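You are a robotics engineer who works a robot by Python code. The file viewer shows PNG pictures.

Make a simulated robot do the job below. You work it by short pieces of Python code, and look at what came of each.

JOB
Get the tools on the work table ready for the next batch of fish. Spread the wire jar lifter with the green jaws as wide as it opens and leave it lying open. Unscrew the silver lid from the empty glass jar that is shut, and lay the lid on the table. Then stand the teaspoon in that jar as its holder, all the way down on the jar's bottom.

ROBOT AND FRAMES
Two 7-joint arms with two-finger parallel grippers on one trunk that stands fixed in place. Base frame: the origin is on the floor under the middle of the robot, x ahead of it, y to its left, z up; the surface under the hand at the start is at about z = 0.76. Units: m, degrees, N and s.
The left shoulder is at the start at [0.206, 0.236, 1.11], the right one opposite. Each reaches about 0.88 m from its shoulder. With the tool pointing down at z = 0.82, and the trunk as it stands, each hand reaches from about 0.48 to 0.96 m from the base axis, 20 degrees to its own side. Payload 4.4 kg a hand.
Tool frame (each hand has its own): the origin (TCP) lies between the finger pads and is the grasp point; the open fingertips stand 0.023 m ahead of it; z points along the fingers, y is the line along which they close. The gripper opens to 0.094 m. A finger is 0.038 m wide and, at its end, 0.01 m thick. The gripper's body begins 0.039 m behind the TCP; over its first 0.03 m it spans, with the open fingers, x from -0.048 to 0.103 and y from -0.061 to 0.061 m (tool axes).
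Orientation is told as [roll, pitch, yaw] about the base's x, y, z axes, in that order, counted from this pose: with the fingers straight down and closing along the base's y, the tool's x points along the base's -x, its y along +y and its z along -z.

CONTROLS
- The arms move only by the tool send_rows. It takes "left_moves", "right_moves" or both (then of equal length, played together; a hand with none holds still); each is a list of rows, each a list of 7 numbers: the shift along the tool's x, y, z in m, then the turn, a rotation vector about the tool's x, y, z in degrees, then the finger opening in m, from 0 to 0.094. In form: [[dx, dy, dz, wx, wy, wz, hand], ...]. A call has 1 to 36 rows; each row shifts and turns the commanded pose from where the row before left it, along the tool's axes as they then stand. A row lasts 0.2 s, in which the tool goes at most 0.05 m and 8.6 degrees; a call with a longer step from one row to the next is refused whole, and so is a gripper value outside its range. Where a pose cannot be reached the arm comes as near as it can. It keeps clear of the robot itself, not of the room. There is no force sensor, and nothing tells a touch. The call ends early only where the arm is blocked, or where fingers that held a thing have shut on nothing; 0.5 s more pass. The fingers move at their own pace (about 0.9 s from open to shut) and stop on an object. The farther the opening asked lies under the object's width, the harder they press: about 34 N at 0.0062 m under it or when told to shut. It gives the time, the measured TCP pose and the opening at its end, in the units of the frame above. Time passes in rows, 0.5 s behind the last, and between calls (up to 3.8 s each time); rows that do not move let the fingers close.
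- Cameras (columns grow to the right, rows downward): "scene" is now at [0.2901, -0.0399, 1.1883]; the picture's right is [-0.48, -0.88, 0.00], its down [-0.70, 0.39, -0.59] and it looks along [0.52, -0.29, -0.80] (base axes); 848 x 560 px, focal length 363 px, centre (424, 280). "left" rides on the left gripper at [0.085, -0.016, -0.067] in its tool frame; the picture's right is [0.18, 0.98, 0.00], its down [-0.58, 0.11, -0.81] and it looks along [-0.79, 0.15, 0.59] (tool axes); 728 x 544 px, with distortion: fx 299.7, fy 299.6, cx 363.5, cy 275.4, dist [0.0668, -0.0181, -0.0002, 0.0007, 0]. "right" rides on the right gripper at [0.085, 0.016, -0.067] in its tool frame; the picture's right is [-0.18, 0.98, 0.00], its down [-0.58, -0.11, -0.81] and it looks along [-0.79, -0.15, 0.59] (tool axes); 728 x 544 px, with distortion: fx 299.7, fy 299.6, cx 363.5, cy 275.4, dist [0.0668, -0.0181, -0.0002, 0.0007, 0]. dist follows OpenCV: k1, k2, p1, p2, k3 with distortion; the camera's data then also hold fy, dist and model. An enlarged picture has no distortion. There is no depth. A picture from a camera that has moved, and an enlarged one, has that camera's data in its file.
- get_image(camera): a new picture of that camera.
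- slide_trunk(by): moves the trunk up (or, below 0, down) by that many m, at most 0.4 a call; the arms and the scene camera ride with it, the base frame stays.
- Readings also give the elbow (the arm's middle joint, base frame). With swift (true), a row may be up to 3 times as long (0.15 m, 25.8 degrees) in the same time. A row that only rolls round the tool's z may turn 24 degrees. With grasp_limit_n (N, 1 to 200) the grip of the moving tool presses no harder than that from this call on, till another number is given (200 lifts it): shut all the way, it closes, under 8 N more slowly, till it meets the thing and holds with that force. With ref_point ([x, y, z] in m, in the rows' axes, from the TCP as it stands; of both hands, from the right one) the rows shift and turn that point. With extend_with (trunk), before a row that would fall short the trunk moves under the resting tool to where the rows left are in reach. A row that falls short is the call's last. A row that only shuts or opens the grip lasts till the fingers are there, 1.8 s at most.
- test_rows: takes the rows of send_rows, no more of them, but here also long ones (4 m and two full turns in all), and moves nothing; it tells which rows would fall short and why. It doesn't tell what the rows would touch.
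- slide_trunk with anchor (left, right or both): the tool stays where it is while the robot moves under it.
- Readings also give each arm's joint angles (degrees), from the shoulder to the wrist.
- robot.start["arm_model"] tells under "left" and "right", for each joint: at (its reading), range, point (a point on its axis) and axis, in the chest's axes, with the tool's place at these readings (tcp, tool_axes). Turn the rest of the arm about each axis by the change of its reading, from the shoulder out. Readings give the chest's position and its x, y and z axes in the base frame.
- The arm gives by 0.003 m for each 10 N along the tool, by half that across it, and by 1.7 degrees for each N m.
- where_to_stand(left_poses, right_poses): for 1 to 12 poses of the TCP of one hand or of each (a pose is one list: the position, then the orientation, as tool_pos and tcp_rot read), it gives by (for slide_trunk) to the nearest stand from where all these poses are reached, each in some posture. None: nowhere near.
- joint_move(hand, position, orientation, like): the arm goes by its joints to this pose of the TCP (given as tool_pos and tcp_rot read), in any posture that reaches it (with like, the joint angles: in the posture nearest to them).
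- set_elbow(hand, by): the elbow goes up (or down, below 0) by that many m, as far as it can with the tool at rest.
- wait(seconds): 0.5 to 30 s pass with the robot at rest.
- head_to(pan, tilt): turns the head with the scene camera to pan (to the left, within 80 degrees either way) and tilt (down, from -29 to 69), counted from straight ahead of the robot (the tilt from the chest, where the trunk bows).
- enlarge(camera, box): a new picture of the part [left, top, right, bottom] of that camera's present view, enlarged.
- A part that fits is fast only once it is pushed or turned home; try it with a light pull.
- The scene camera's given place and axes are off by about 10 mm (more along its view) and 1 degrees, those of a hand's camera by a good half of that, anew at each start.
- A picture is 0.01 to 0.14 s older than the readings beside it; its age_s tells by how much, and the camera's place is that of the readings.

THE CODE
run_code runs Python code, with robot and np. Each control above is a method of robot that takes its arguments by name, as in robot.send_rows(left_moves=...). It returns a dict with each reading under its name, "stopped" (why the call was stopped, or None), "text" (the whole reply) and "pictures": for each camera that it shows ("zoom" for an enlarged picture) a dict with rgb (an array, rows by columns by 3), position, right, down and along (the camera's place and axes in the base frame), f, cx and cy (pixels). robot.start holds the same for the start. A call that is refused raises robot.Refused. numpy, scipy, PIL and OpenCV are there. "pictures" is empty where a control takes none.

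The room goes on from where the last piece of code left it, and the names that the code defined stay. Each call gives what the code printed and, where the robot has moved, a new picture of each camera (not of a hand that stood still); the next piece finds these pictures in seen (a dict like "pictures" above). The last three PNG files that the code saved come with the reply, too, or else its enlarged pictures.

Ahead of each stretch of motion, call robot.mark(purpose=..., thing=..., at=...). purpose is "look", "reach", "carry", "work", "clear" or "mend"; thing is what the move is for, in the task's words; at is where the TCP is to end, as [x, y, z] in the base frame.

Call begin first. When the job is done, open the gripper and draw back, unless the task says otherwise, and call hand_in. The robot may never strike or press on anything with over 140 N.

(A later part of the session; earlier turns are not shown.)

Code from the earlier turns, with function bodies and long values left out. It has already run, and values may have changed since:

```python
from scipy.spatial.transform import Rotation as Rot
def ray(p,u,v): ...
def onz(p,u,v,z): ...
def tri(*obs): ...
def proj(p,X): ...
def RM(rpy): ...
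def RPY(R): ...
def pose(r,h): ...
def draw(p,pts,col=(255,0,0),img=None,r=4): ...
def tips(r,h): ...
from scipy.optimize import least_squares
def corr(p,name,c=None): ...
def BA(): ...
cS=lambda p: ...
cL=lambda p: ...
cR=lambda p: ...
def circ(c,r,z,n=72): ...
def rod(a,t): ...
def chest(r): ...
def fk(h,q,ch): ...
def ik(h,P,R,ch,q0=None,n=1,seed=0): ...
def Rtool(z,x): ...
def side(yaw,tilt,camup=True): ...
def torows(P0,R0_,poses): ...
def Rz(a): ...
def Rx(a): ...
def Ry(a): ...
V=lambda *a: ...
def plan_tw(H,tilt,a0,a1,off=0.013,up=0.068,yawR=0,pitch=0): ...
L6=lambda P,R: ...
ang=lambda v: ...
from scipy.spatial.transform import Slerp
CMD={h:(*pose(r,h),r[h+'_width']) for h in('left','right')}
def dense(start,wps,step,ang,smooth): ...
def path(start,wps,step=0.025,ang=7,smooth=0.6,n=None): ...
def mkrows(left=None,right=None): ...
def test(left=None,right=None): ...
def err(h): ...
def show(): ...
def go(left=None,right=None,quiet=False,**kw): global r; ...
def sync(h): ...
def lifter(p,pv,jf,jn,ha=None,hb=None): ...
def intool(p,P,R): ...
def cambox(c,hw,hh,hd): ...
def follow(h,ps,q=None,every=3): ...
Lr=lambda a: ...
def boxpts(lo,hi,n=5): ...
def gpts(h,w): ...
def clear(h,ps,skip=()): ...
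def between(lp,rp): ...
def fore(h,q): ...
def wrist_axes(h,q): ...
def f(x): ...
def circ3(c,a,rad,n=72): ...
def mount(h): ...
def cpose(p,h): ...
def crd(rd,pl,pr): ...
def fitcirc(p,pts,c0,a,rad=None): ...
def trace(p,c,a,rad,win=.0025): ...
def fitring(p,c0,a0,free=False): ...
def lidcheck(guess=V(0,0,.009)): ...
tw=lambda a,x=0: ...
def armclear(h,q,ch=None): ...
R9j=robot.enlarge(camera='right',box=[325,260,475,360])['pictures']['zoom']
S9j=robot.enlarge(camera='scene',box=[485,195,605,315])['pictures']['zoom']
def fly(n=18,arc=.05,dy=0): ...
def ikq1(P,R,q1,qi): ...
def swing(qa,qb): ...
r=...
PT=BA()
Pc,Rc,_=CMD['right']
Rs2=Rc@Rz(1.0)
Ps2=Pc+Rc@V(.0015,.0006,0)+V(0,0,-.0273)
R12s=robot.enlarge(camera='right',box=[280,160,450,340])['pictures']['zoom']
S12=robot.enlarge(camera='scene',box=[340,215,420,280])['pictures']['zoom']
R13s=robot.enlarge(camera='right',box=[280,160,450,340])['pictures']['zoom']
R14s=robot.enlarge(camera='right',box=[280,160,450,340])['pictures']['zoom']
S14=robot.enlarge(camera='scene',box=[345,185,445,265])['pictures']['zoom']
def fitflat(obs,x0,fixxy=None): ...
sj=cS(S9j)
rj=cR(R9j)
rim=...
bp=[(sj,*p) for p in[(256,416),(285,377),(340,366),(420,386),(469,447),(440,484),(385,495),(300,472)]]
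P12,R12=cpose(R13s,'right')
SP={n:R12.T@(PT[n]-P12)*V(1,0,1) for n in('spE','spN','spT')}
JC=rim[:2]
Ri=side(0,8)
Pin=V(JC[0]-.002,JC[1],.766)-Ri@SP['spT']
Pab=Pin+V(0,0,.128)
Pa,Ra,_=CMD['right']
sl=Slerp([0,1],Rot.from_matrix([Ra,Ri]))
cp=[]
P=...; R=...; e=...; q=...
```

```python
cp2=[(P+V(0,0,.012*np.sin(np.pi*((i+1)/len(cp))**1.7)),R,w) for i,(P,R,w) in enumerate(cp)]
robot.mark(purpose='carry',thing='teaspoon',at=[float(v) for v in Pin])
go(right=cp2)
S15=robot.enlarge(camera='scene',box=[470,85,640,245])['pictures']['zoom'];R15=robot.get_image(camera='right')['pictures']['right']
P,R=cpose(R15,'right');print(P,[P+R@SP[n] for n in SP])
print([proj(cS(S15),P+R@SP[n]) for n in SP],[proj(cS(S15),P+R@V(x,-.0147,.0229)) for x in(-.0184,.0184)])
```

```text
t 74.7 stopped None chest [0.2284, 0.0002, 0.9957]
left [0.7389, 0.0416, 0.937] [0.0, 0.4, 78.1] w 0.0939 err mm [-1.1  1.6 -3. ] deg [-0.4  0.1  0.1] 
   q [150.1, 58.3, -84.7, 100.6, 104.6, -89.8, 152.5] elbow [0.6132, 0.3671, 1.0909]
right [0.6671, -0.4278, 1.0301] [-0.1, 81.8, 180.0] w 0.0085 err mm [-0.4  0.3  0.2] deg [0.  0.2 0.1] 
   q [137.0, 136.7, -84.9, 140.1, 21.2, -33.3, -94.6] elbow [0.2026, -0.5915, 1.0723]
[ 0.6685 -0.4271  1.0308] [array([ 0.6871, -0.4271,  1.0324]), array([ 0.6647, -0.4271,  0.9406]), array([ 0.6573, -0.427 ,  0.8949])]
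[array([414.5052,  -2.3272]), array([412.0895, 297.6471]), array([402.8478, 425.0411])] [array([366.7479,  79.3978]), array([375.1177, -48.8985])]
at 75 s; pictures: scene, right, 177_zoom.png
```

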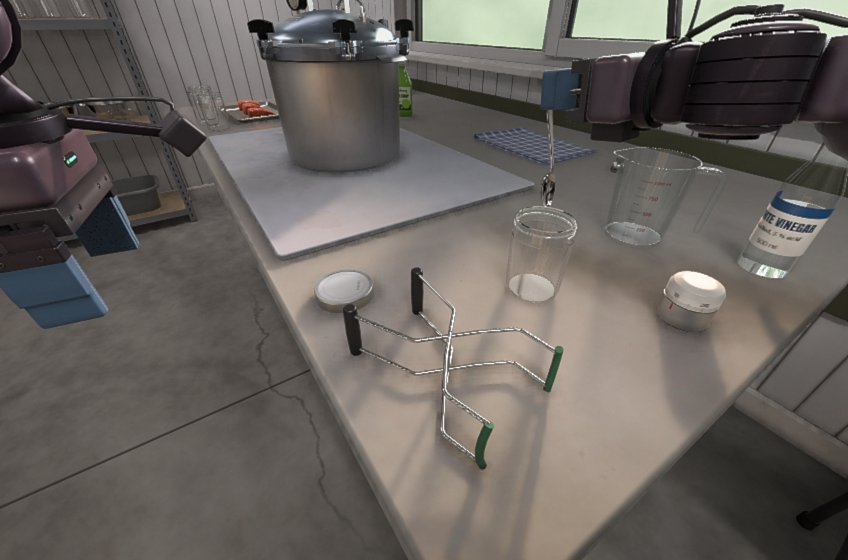

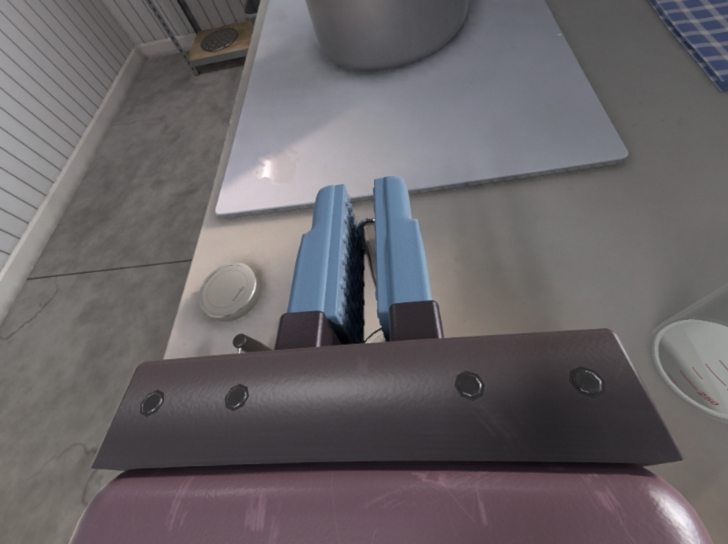

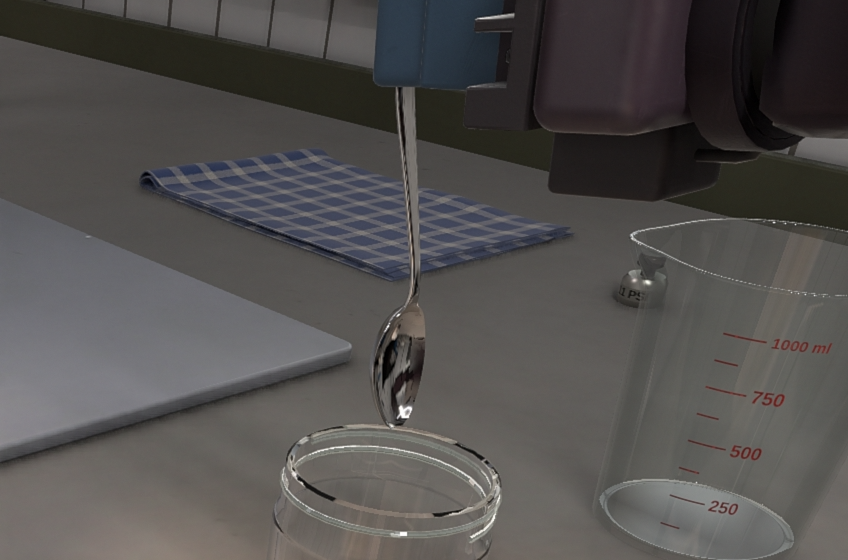

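```python
Ri2=side(0,10);Pin2=V(JC[0]-.017,JC[1]-.0005,.7645)-Ri2@SP['spT'];print(Pin2)
p=path(CMD['right'],[(Pin2+V(.002,0,.06),Ri2,0),(Pin2+V(0,0,.012),Ri2,0)],step=.016,ang=2)+[(Pin2+V(0,0,d),Ri2,0) for d in(.007,.003,.001,0,0)]
tt=test(right=p);print(tt)
robot.mark(purpose='carry',thing='teaspoon',at=[float(v) for v in Pin2])
if tt=='every row is in reach':go(right=p)
S16=robot.enlarge(camera='scene',box=[480,175,620,315])['pictures']['zoom'];R16=robot.enlarge(camera='right',box=[280,160,450,340])['pictures']['zoom']
P,R=cpose(R16,'right');print(P,[P+R@SP[n] for n in SP]);print([proj(cS(S16),P+R@SP[n]) for n in SP])
```

```text
[ 0.6572 -0.4286  0.9   ]
every row is in reach
t 77.9 stopped None chest [0.2283, 0.0005, 0.9954]
left [0.7387, 0.0419, 0.9368] [0.0, 0.4, 78.1] w 0.0939 err mm [-1.3  1.9 -3.2] deg [-0.4  0.1  0.1] 
   q [150.2, 58.3, -84.7, 100.6, 104.6, -89.9, 152.5] elbow [0.6141, 0.367, 1.088]
right [0.658, -0.4292, 0.9015] [1.8, 80.3, -178.0] w 0.0085 err mm [ 0.8 -0.6  1.5] deg [-0.3 -0.3  0.2] 
   q [144.7, 134.2, -116.5, 140.8, -16.8, -36.7, -73.5] elbow [0.2165, -0.601, 1.0381]
[ 0.6571 -0.4288  0.9012] [array([ 0.6758, -0.4288,  0.9022]), array([ 0.6507, -0.4291,  0.8111]), array([ 0.6421, -0.4292,  0.7656])]
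[array([384.6888,  84.0602]), array([392.4928, 349.7478]), array([387.8972, 463.4983])]
at 78 s; pictures: scene, right, 182_zoom.png, 183_zoom.png
```

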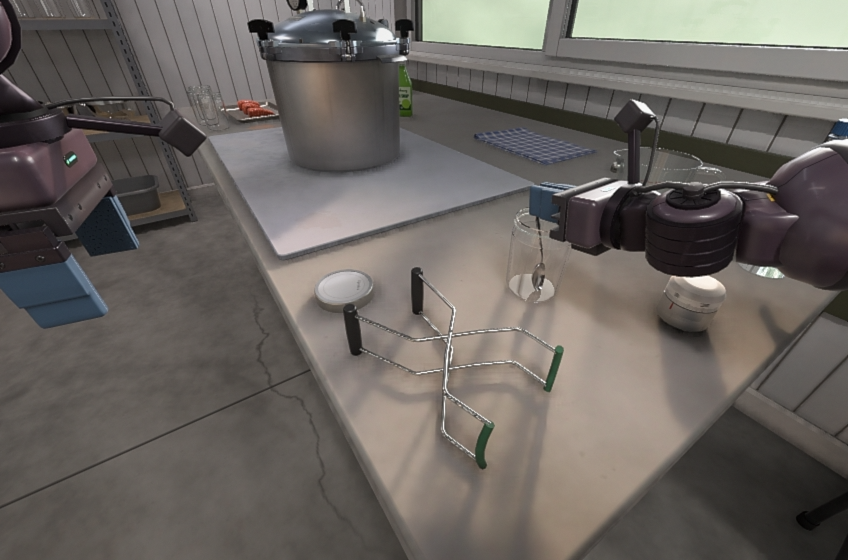

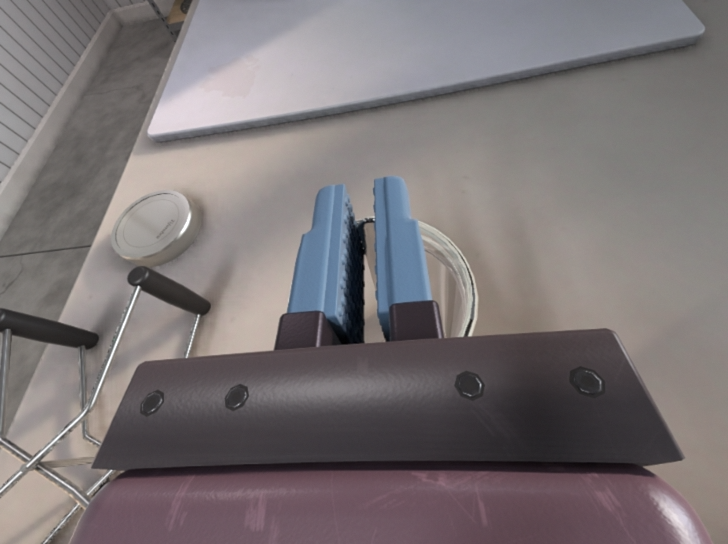

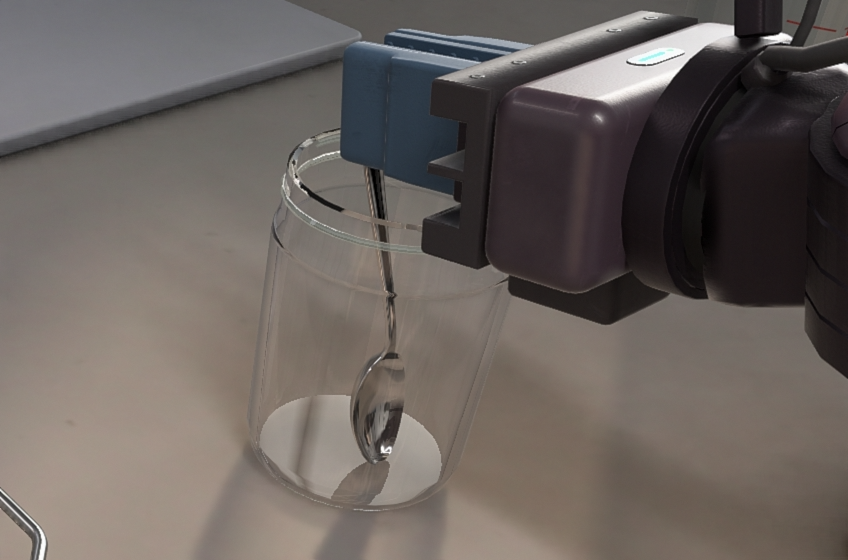

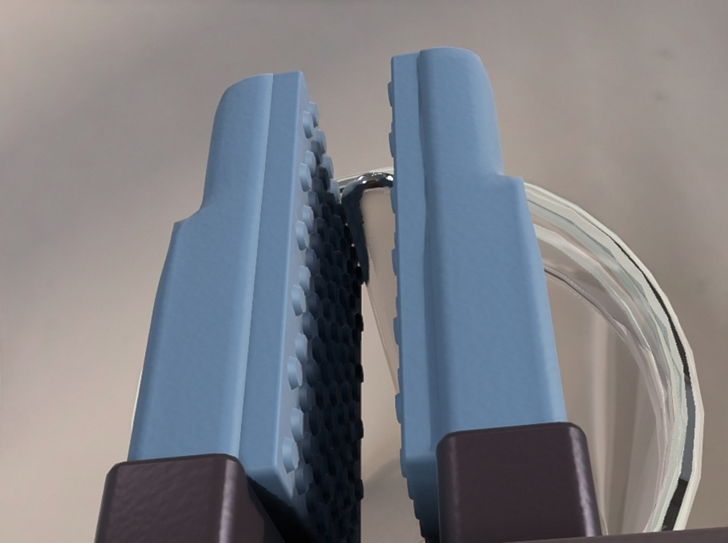

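```python
Pend=Pin2+V(-.01,-.02,.15)
robot.mark(purpose='clear',thing='teaspoon',at=[float(v) for v in Pend])
go(right=[(Pin2,Ri2,.024),(Pin2,Ri2,.024)])
S17=robot.enlarge(camera='scene',box=[480,175,620,315])['pictures']['zoom']
```

```text
t 78.9 stopped None chest [0.2282, 0.0003, 0.9958]
left [0.7388, 0.0416, 0.9372] [0.0, 0.4, 78.1] w 0.0939 err mm [-1.2  1.6 -2.8] deg [-0.4  0.1  0.1] 
   q [150.2, 58.3, -84.6, 100.6, 104.6, -89.9, 152.6] elbow [0.6141, 0.367, 1.088]
right [0.6574, -0.4279, 0.8996] [-0.1, 79.8, -179.9] w 0.0236 err mm [ 0.2  0.7 -0.4] deg [0.  0.2 0.2] 
   q [144.5, 134.2, -116.5, 141.0, -16.4, -36.7, -73.5] elbow [0.2165, -0.601, 1.0381]
at 79 s; pictures: scene, right, 186_zoom.png
```

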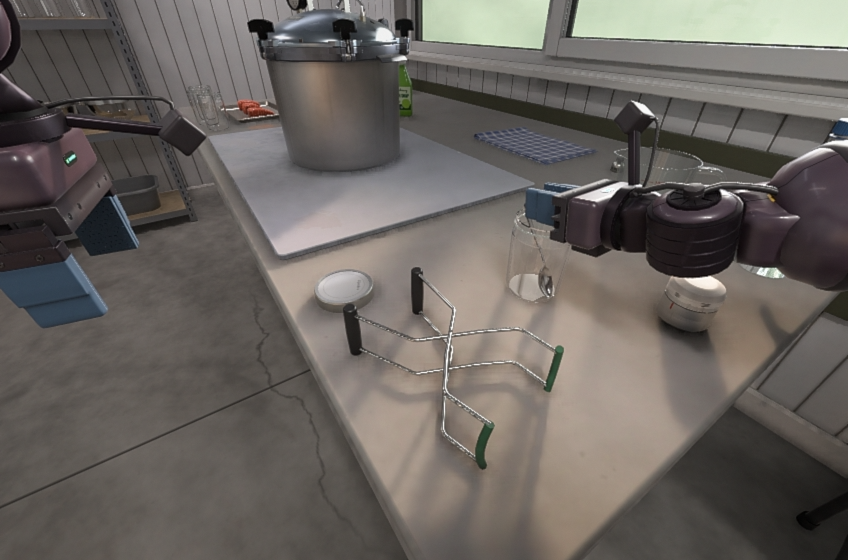

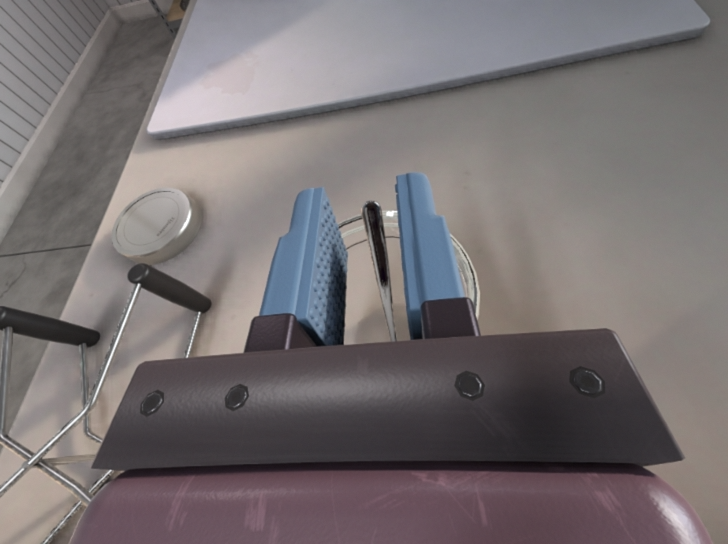

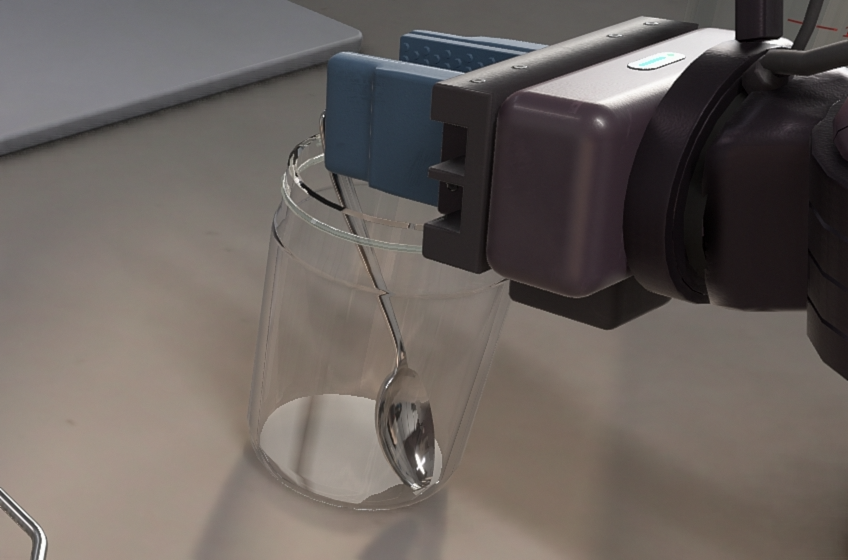

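```python
Pend=Pin2+V(.004,-.02,.15)
p=path(CMD['right'],[(Pin2+V(0,0,.03),Ri2,.024),(Pin2+V(0,-.005,.09),Ri2,.094),(Pend,Ri2,.094)],step=.022)
tt=test(right=p);print(tt)
if tt=='every row is in reach':go(right=p)
E1=robot.enlarge(camera='scene',box=[480,190,610,315])['pictures']['zoom']
E2=robot.enlarge(camera='scene',box=[295,250,595,480])['pictures']['zoom']
E3=robot.enlarge(camera='scene',box=[590,120,848,345])['pictures']['zoom']
```

```text
every row is in reach
t 81.1 stopped None chest [0.2281, 0.0004, 0.9958]
left [0.7388, 0.0417, 0.9371] [0.0, 0.4, 78.1] w 0.0939 err mm [-1.2  1.7 -2.9] deg [-0.4  0.1  0.1] 
   q [150.2, 58.3, -84.6, 100.6, 104.6, -89.9, 152.6] elbow [0.6141, 0.367, 1.088]
right [0.6616, -0.449, 1.0497] [-0.6, 79.7, 179.7] w 0.0941 err mm [ 0.4 -0.4 -0.3] deg [0.1 0.3 0.3] 
   q [126.3, 140.8, -73.9, 137.2, 29.4, -26.7, -96.5] elbow [0.181, -0.5754, 1.109]
at 81 s; pictures: scene, right, 190_zoom.png, 191_zoom.png, 192_zoom.png
```

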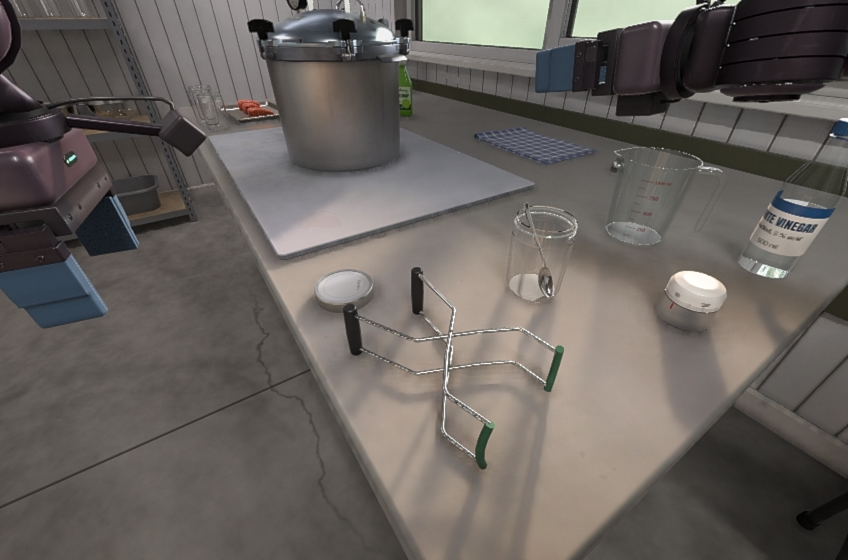

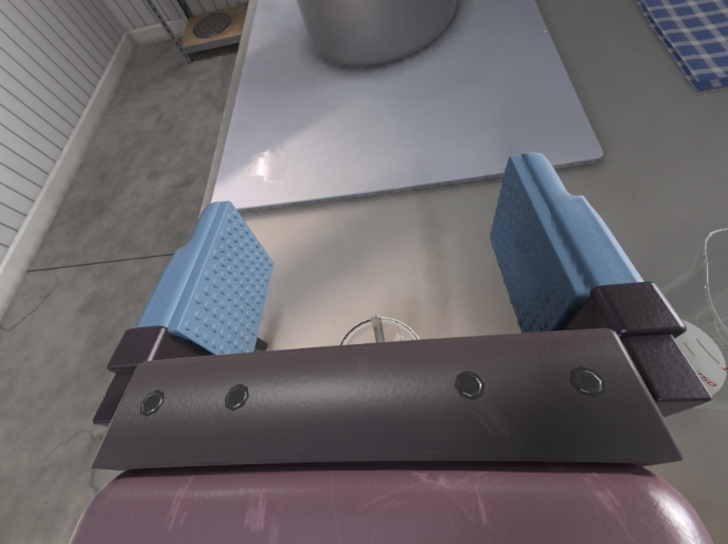

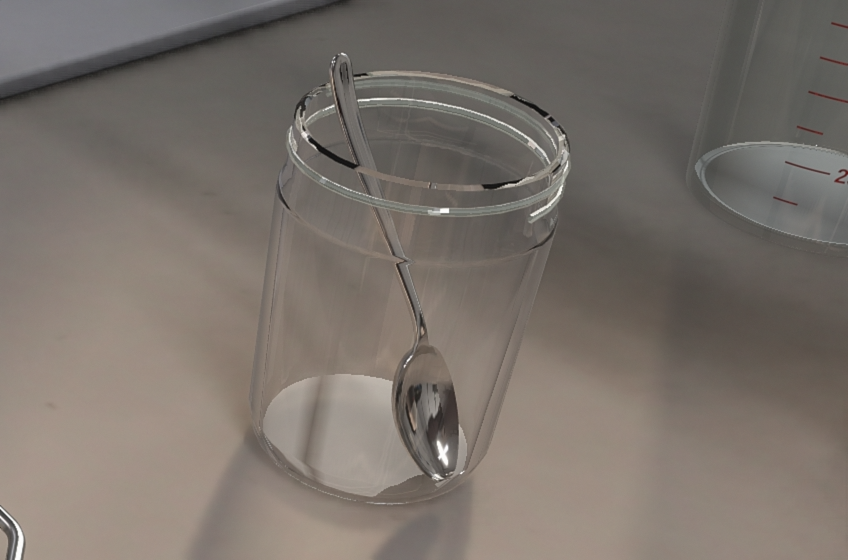

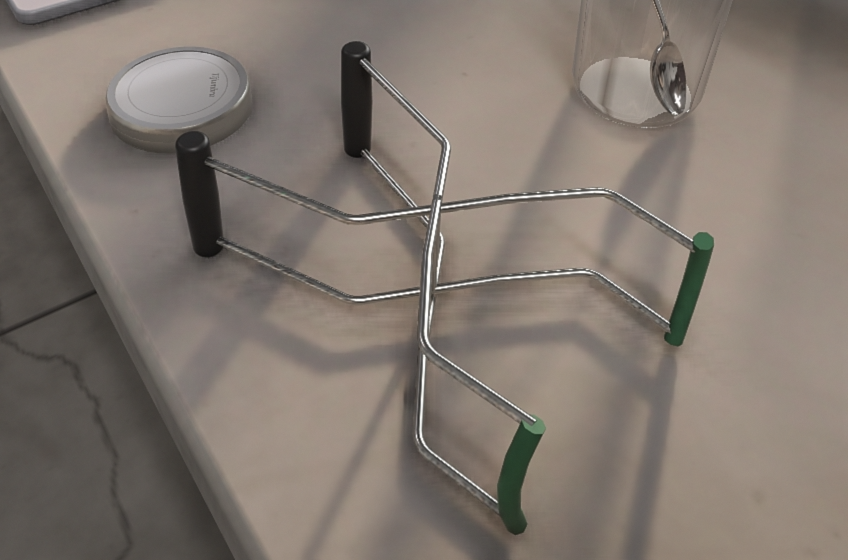

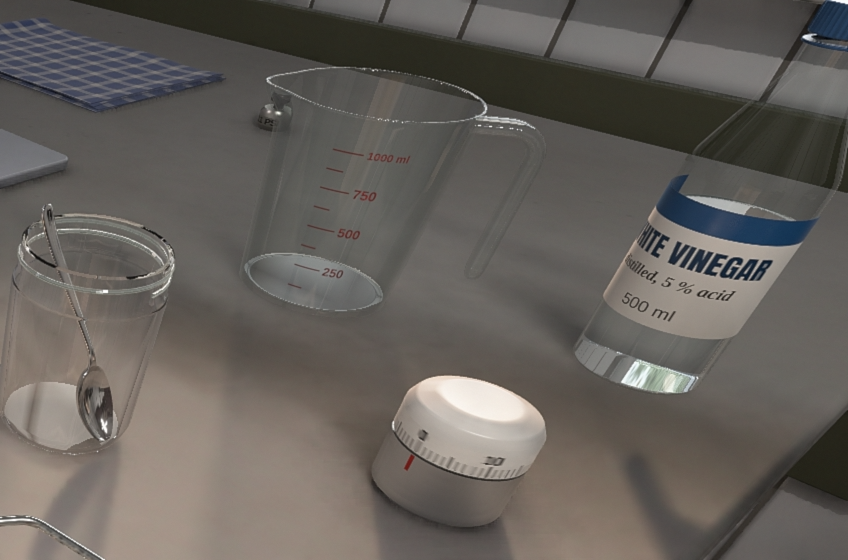

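```python
lifter(E2,(437,199),(703,240),(532,426),(192,140),(356,48))
for n,(u,v) in dict(tip=(443,480),end=(341,54)).items():
    o,d=ray(cS(E1),u,v);print(n,o+d*(JC[1]-o[1])/d[1])
print('cup',onz(cS(E3),314,282,.762),'vin',onz(cS(E3),638,362,.76))
```

```text
pivot [ 0.5954 -0.2248  0.828 ] jaw far [ 0.5169 -0.3005  0.828 ] near [ 0.4922 -0.187   0.828 ] gap 0.11612330291291129 angles 223.92164948703575 159.8774768150787 spread 64.04417267195709
 handle [ 0.6868 -0.1524  0.8305] 38.402111491310535 0.11656931132471328
 handle [ 0.7088 -0.2557  0.8305] -15.245539307967114 0.11755671800704139
tip [ 0.6254 -0.4281  0.7651]
end [ 0.6962 -0.4281  0.8862]
cup [ 0.6724 -0.7158  0.762 ] vin [ 0.4916 -0.7941  0.76  ]
at 81 s; pictures: none, as the robot has not moved
```

Request:
hand_in()

```text
Handed in.
```

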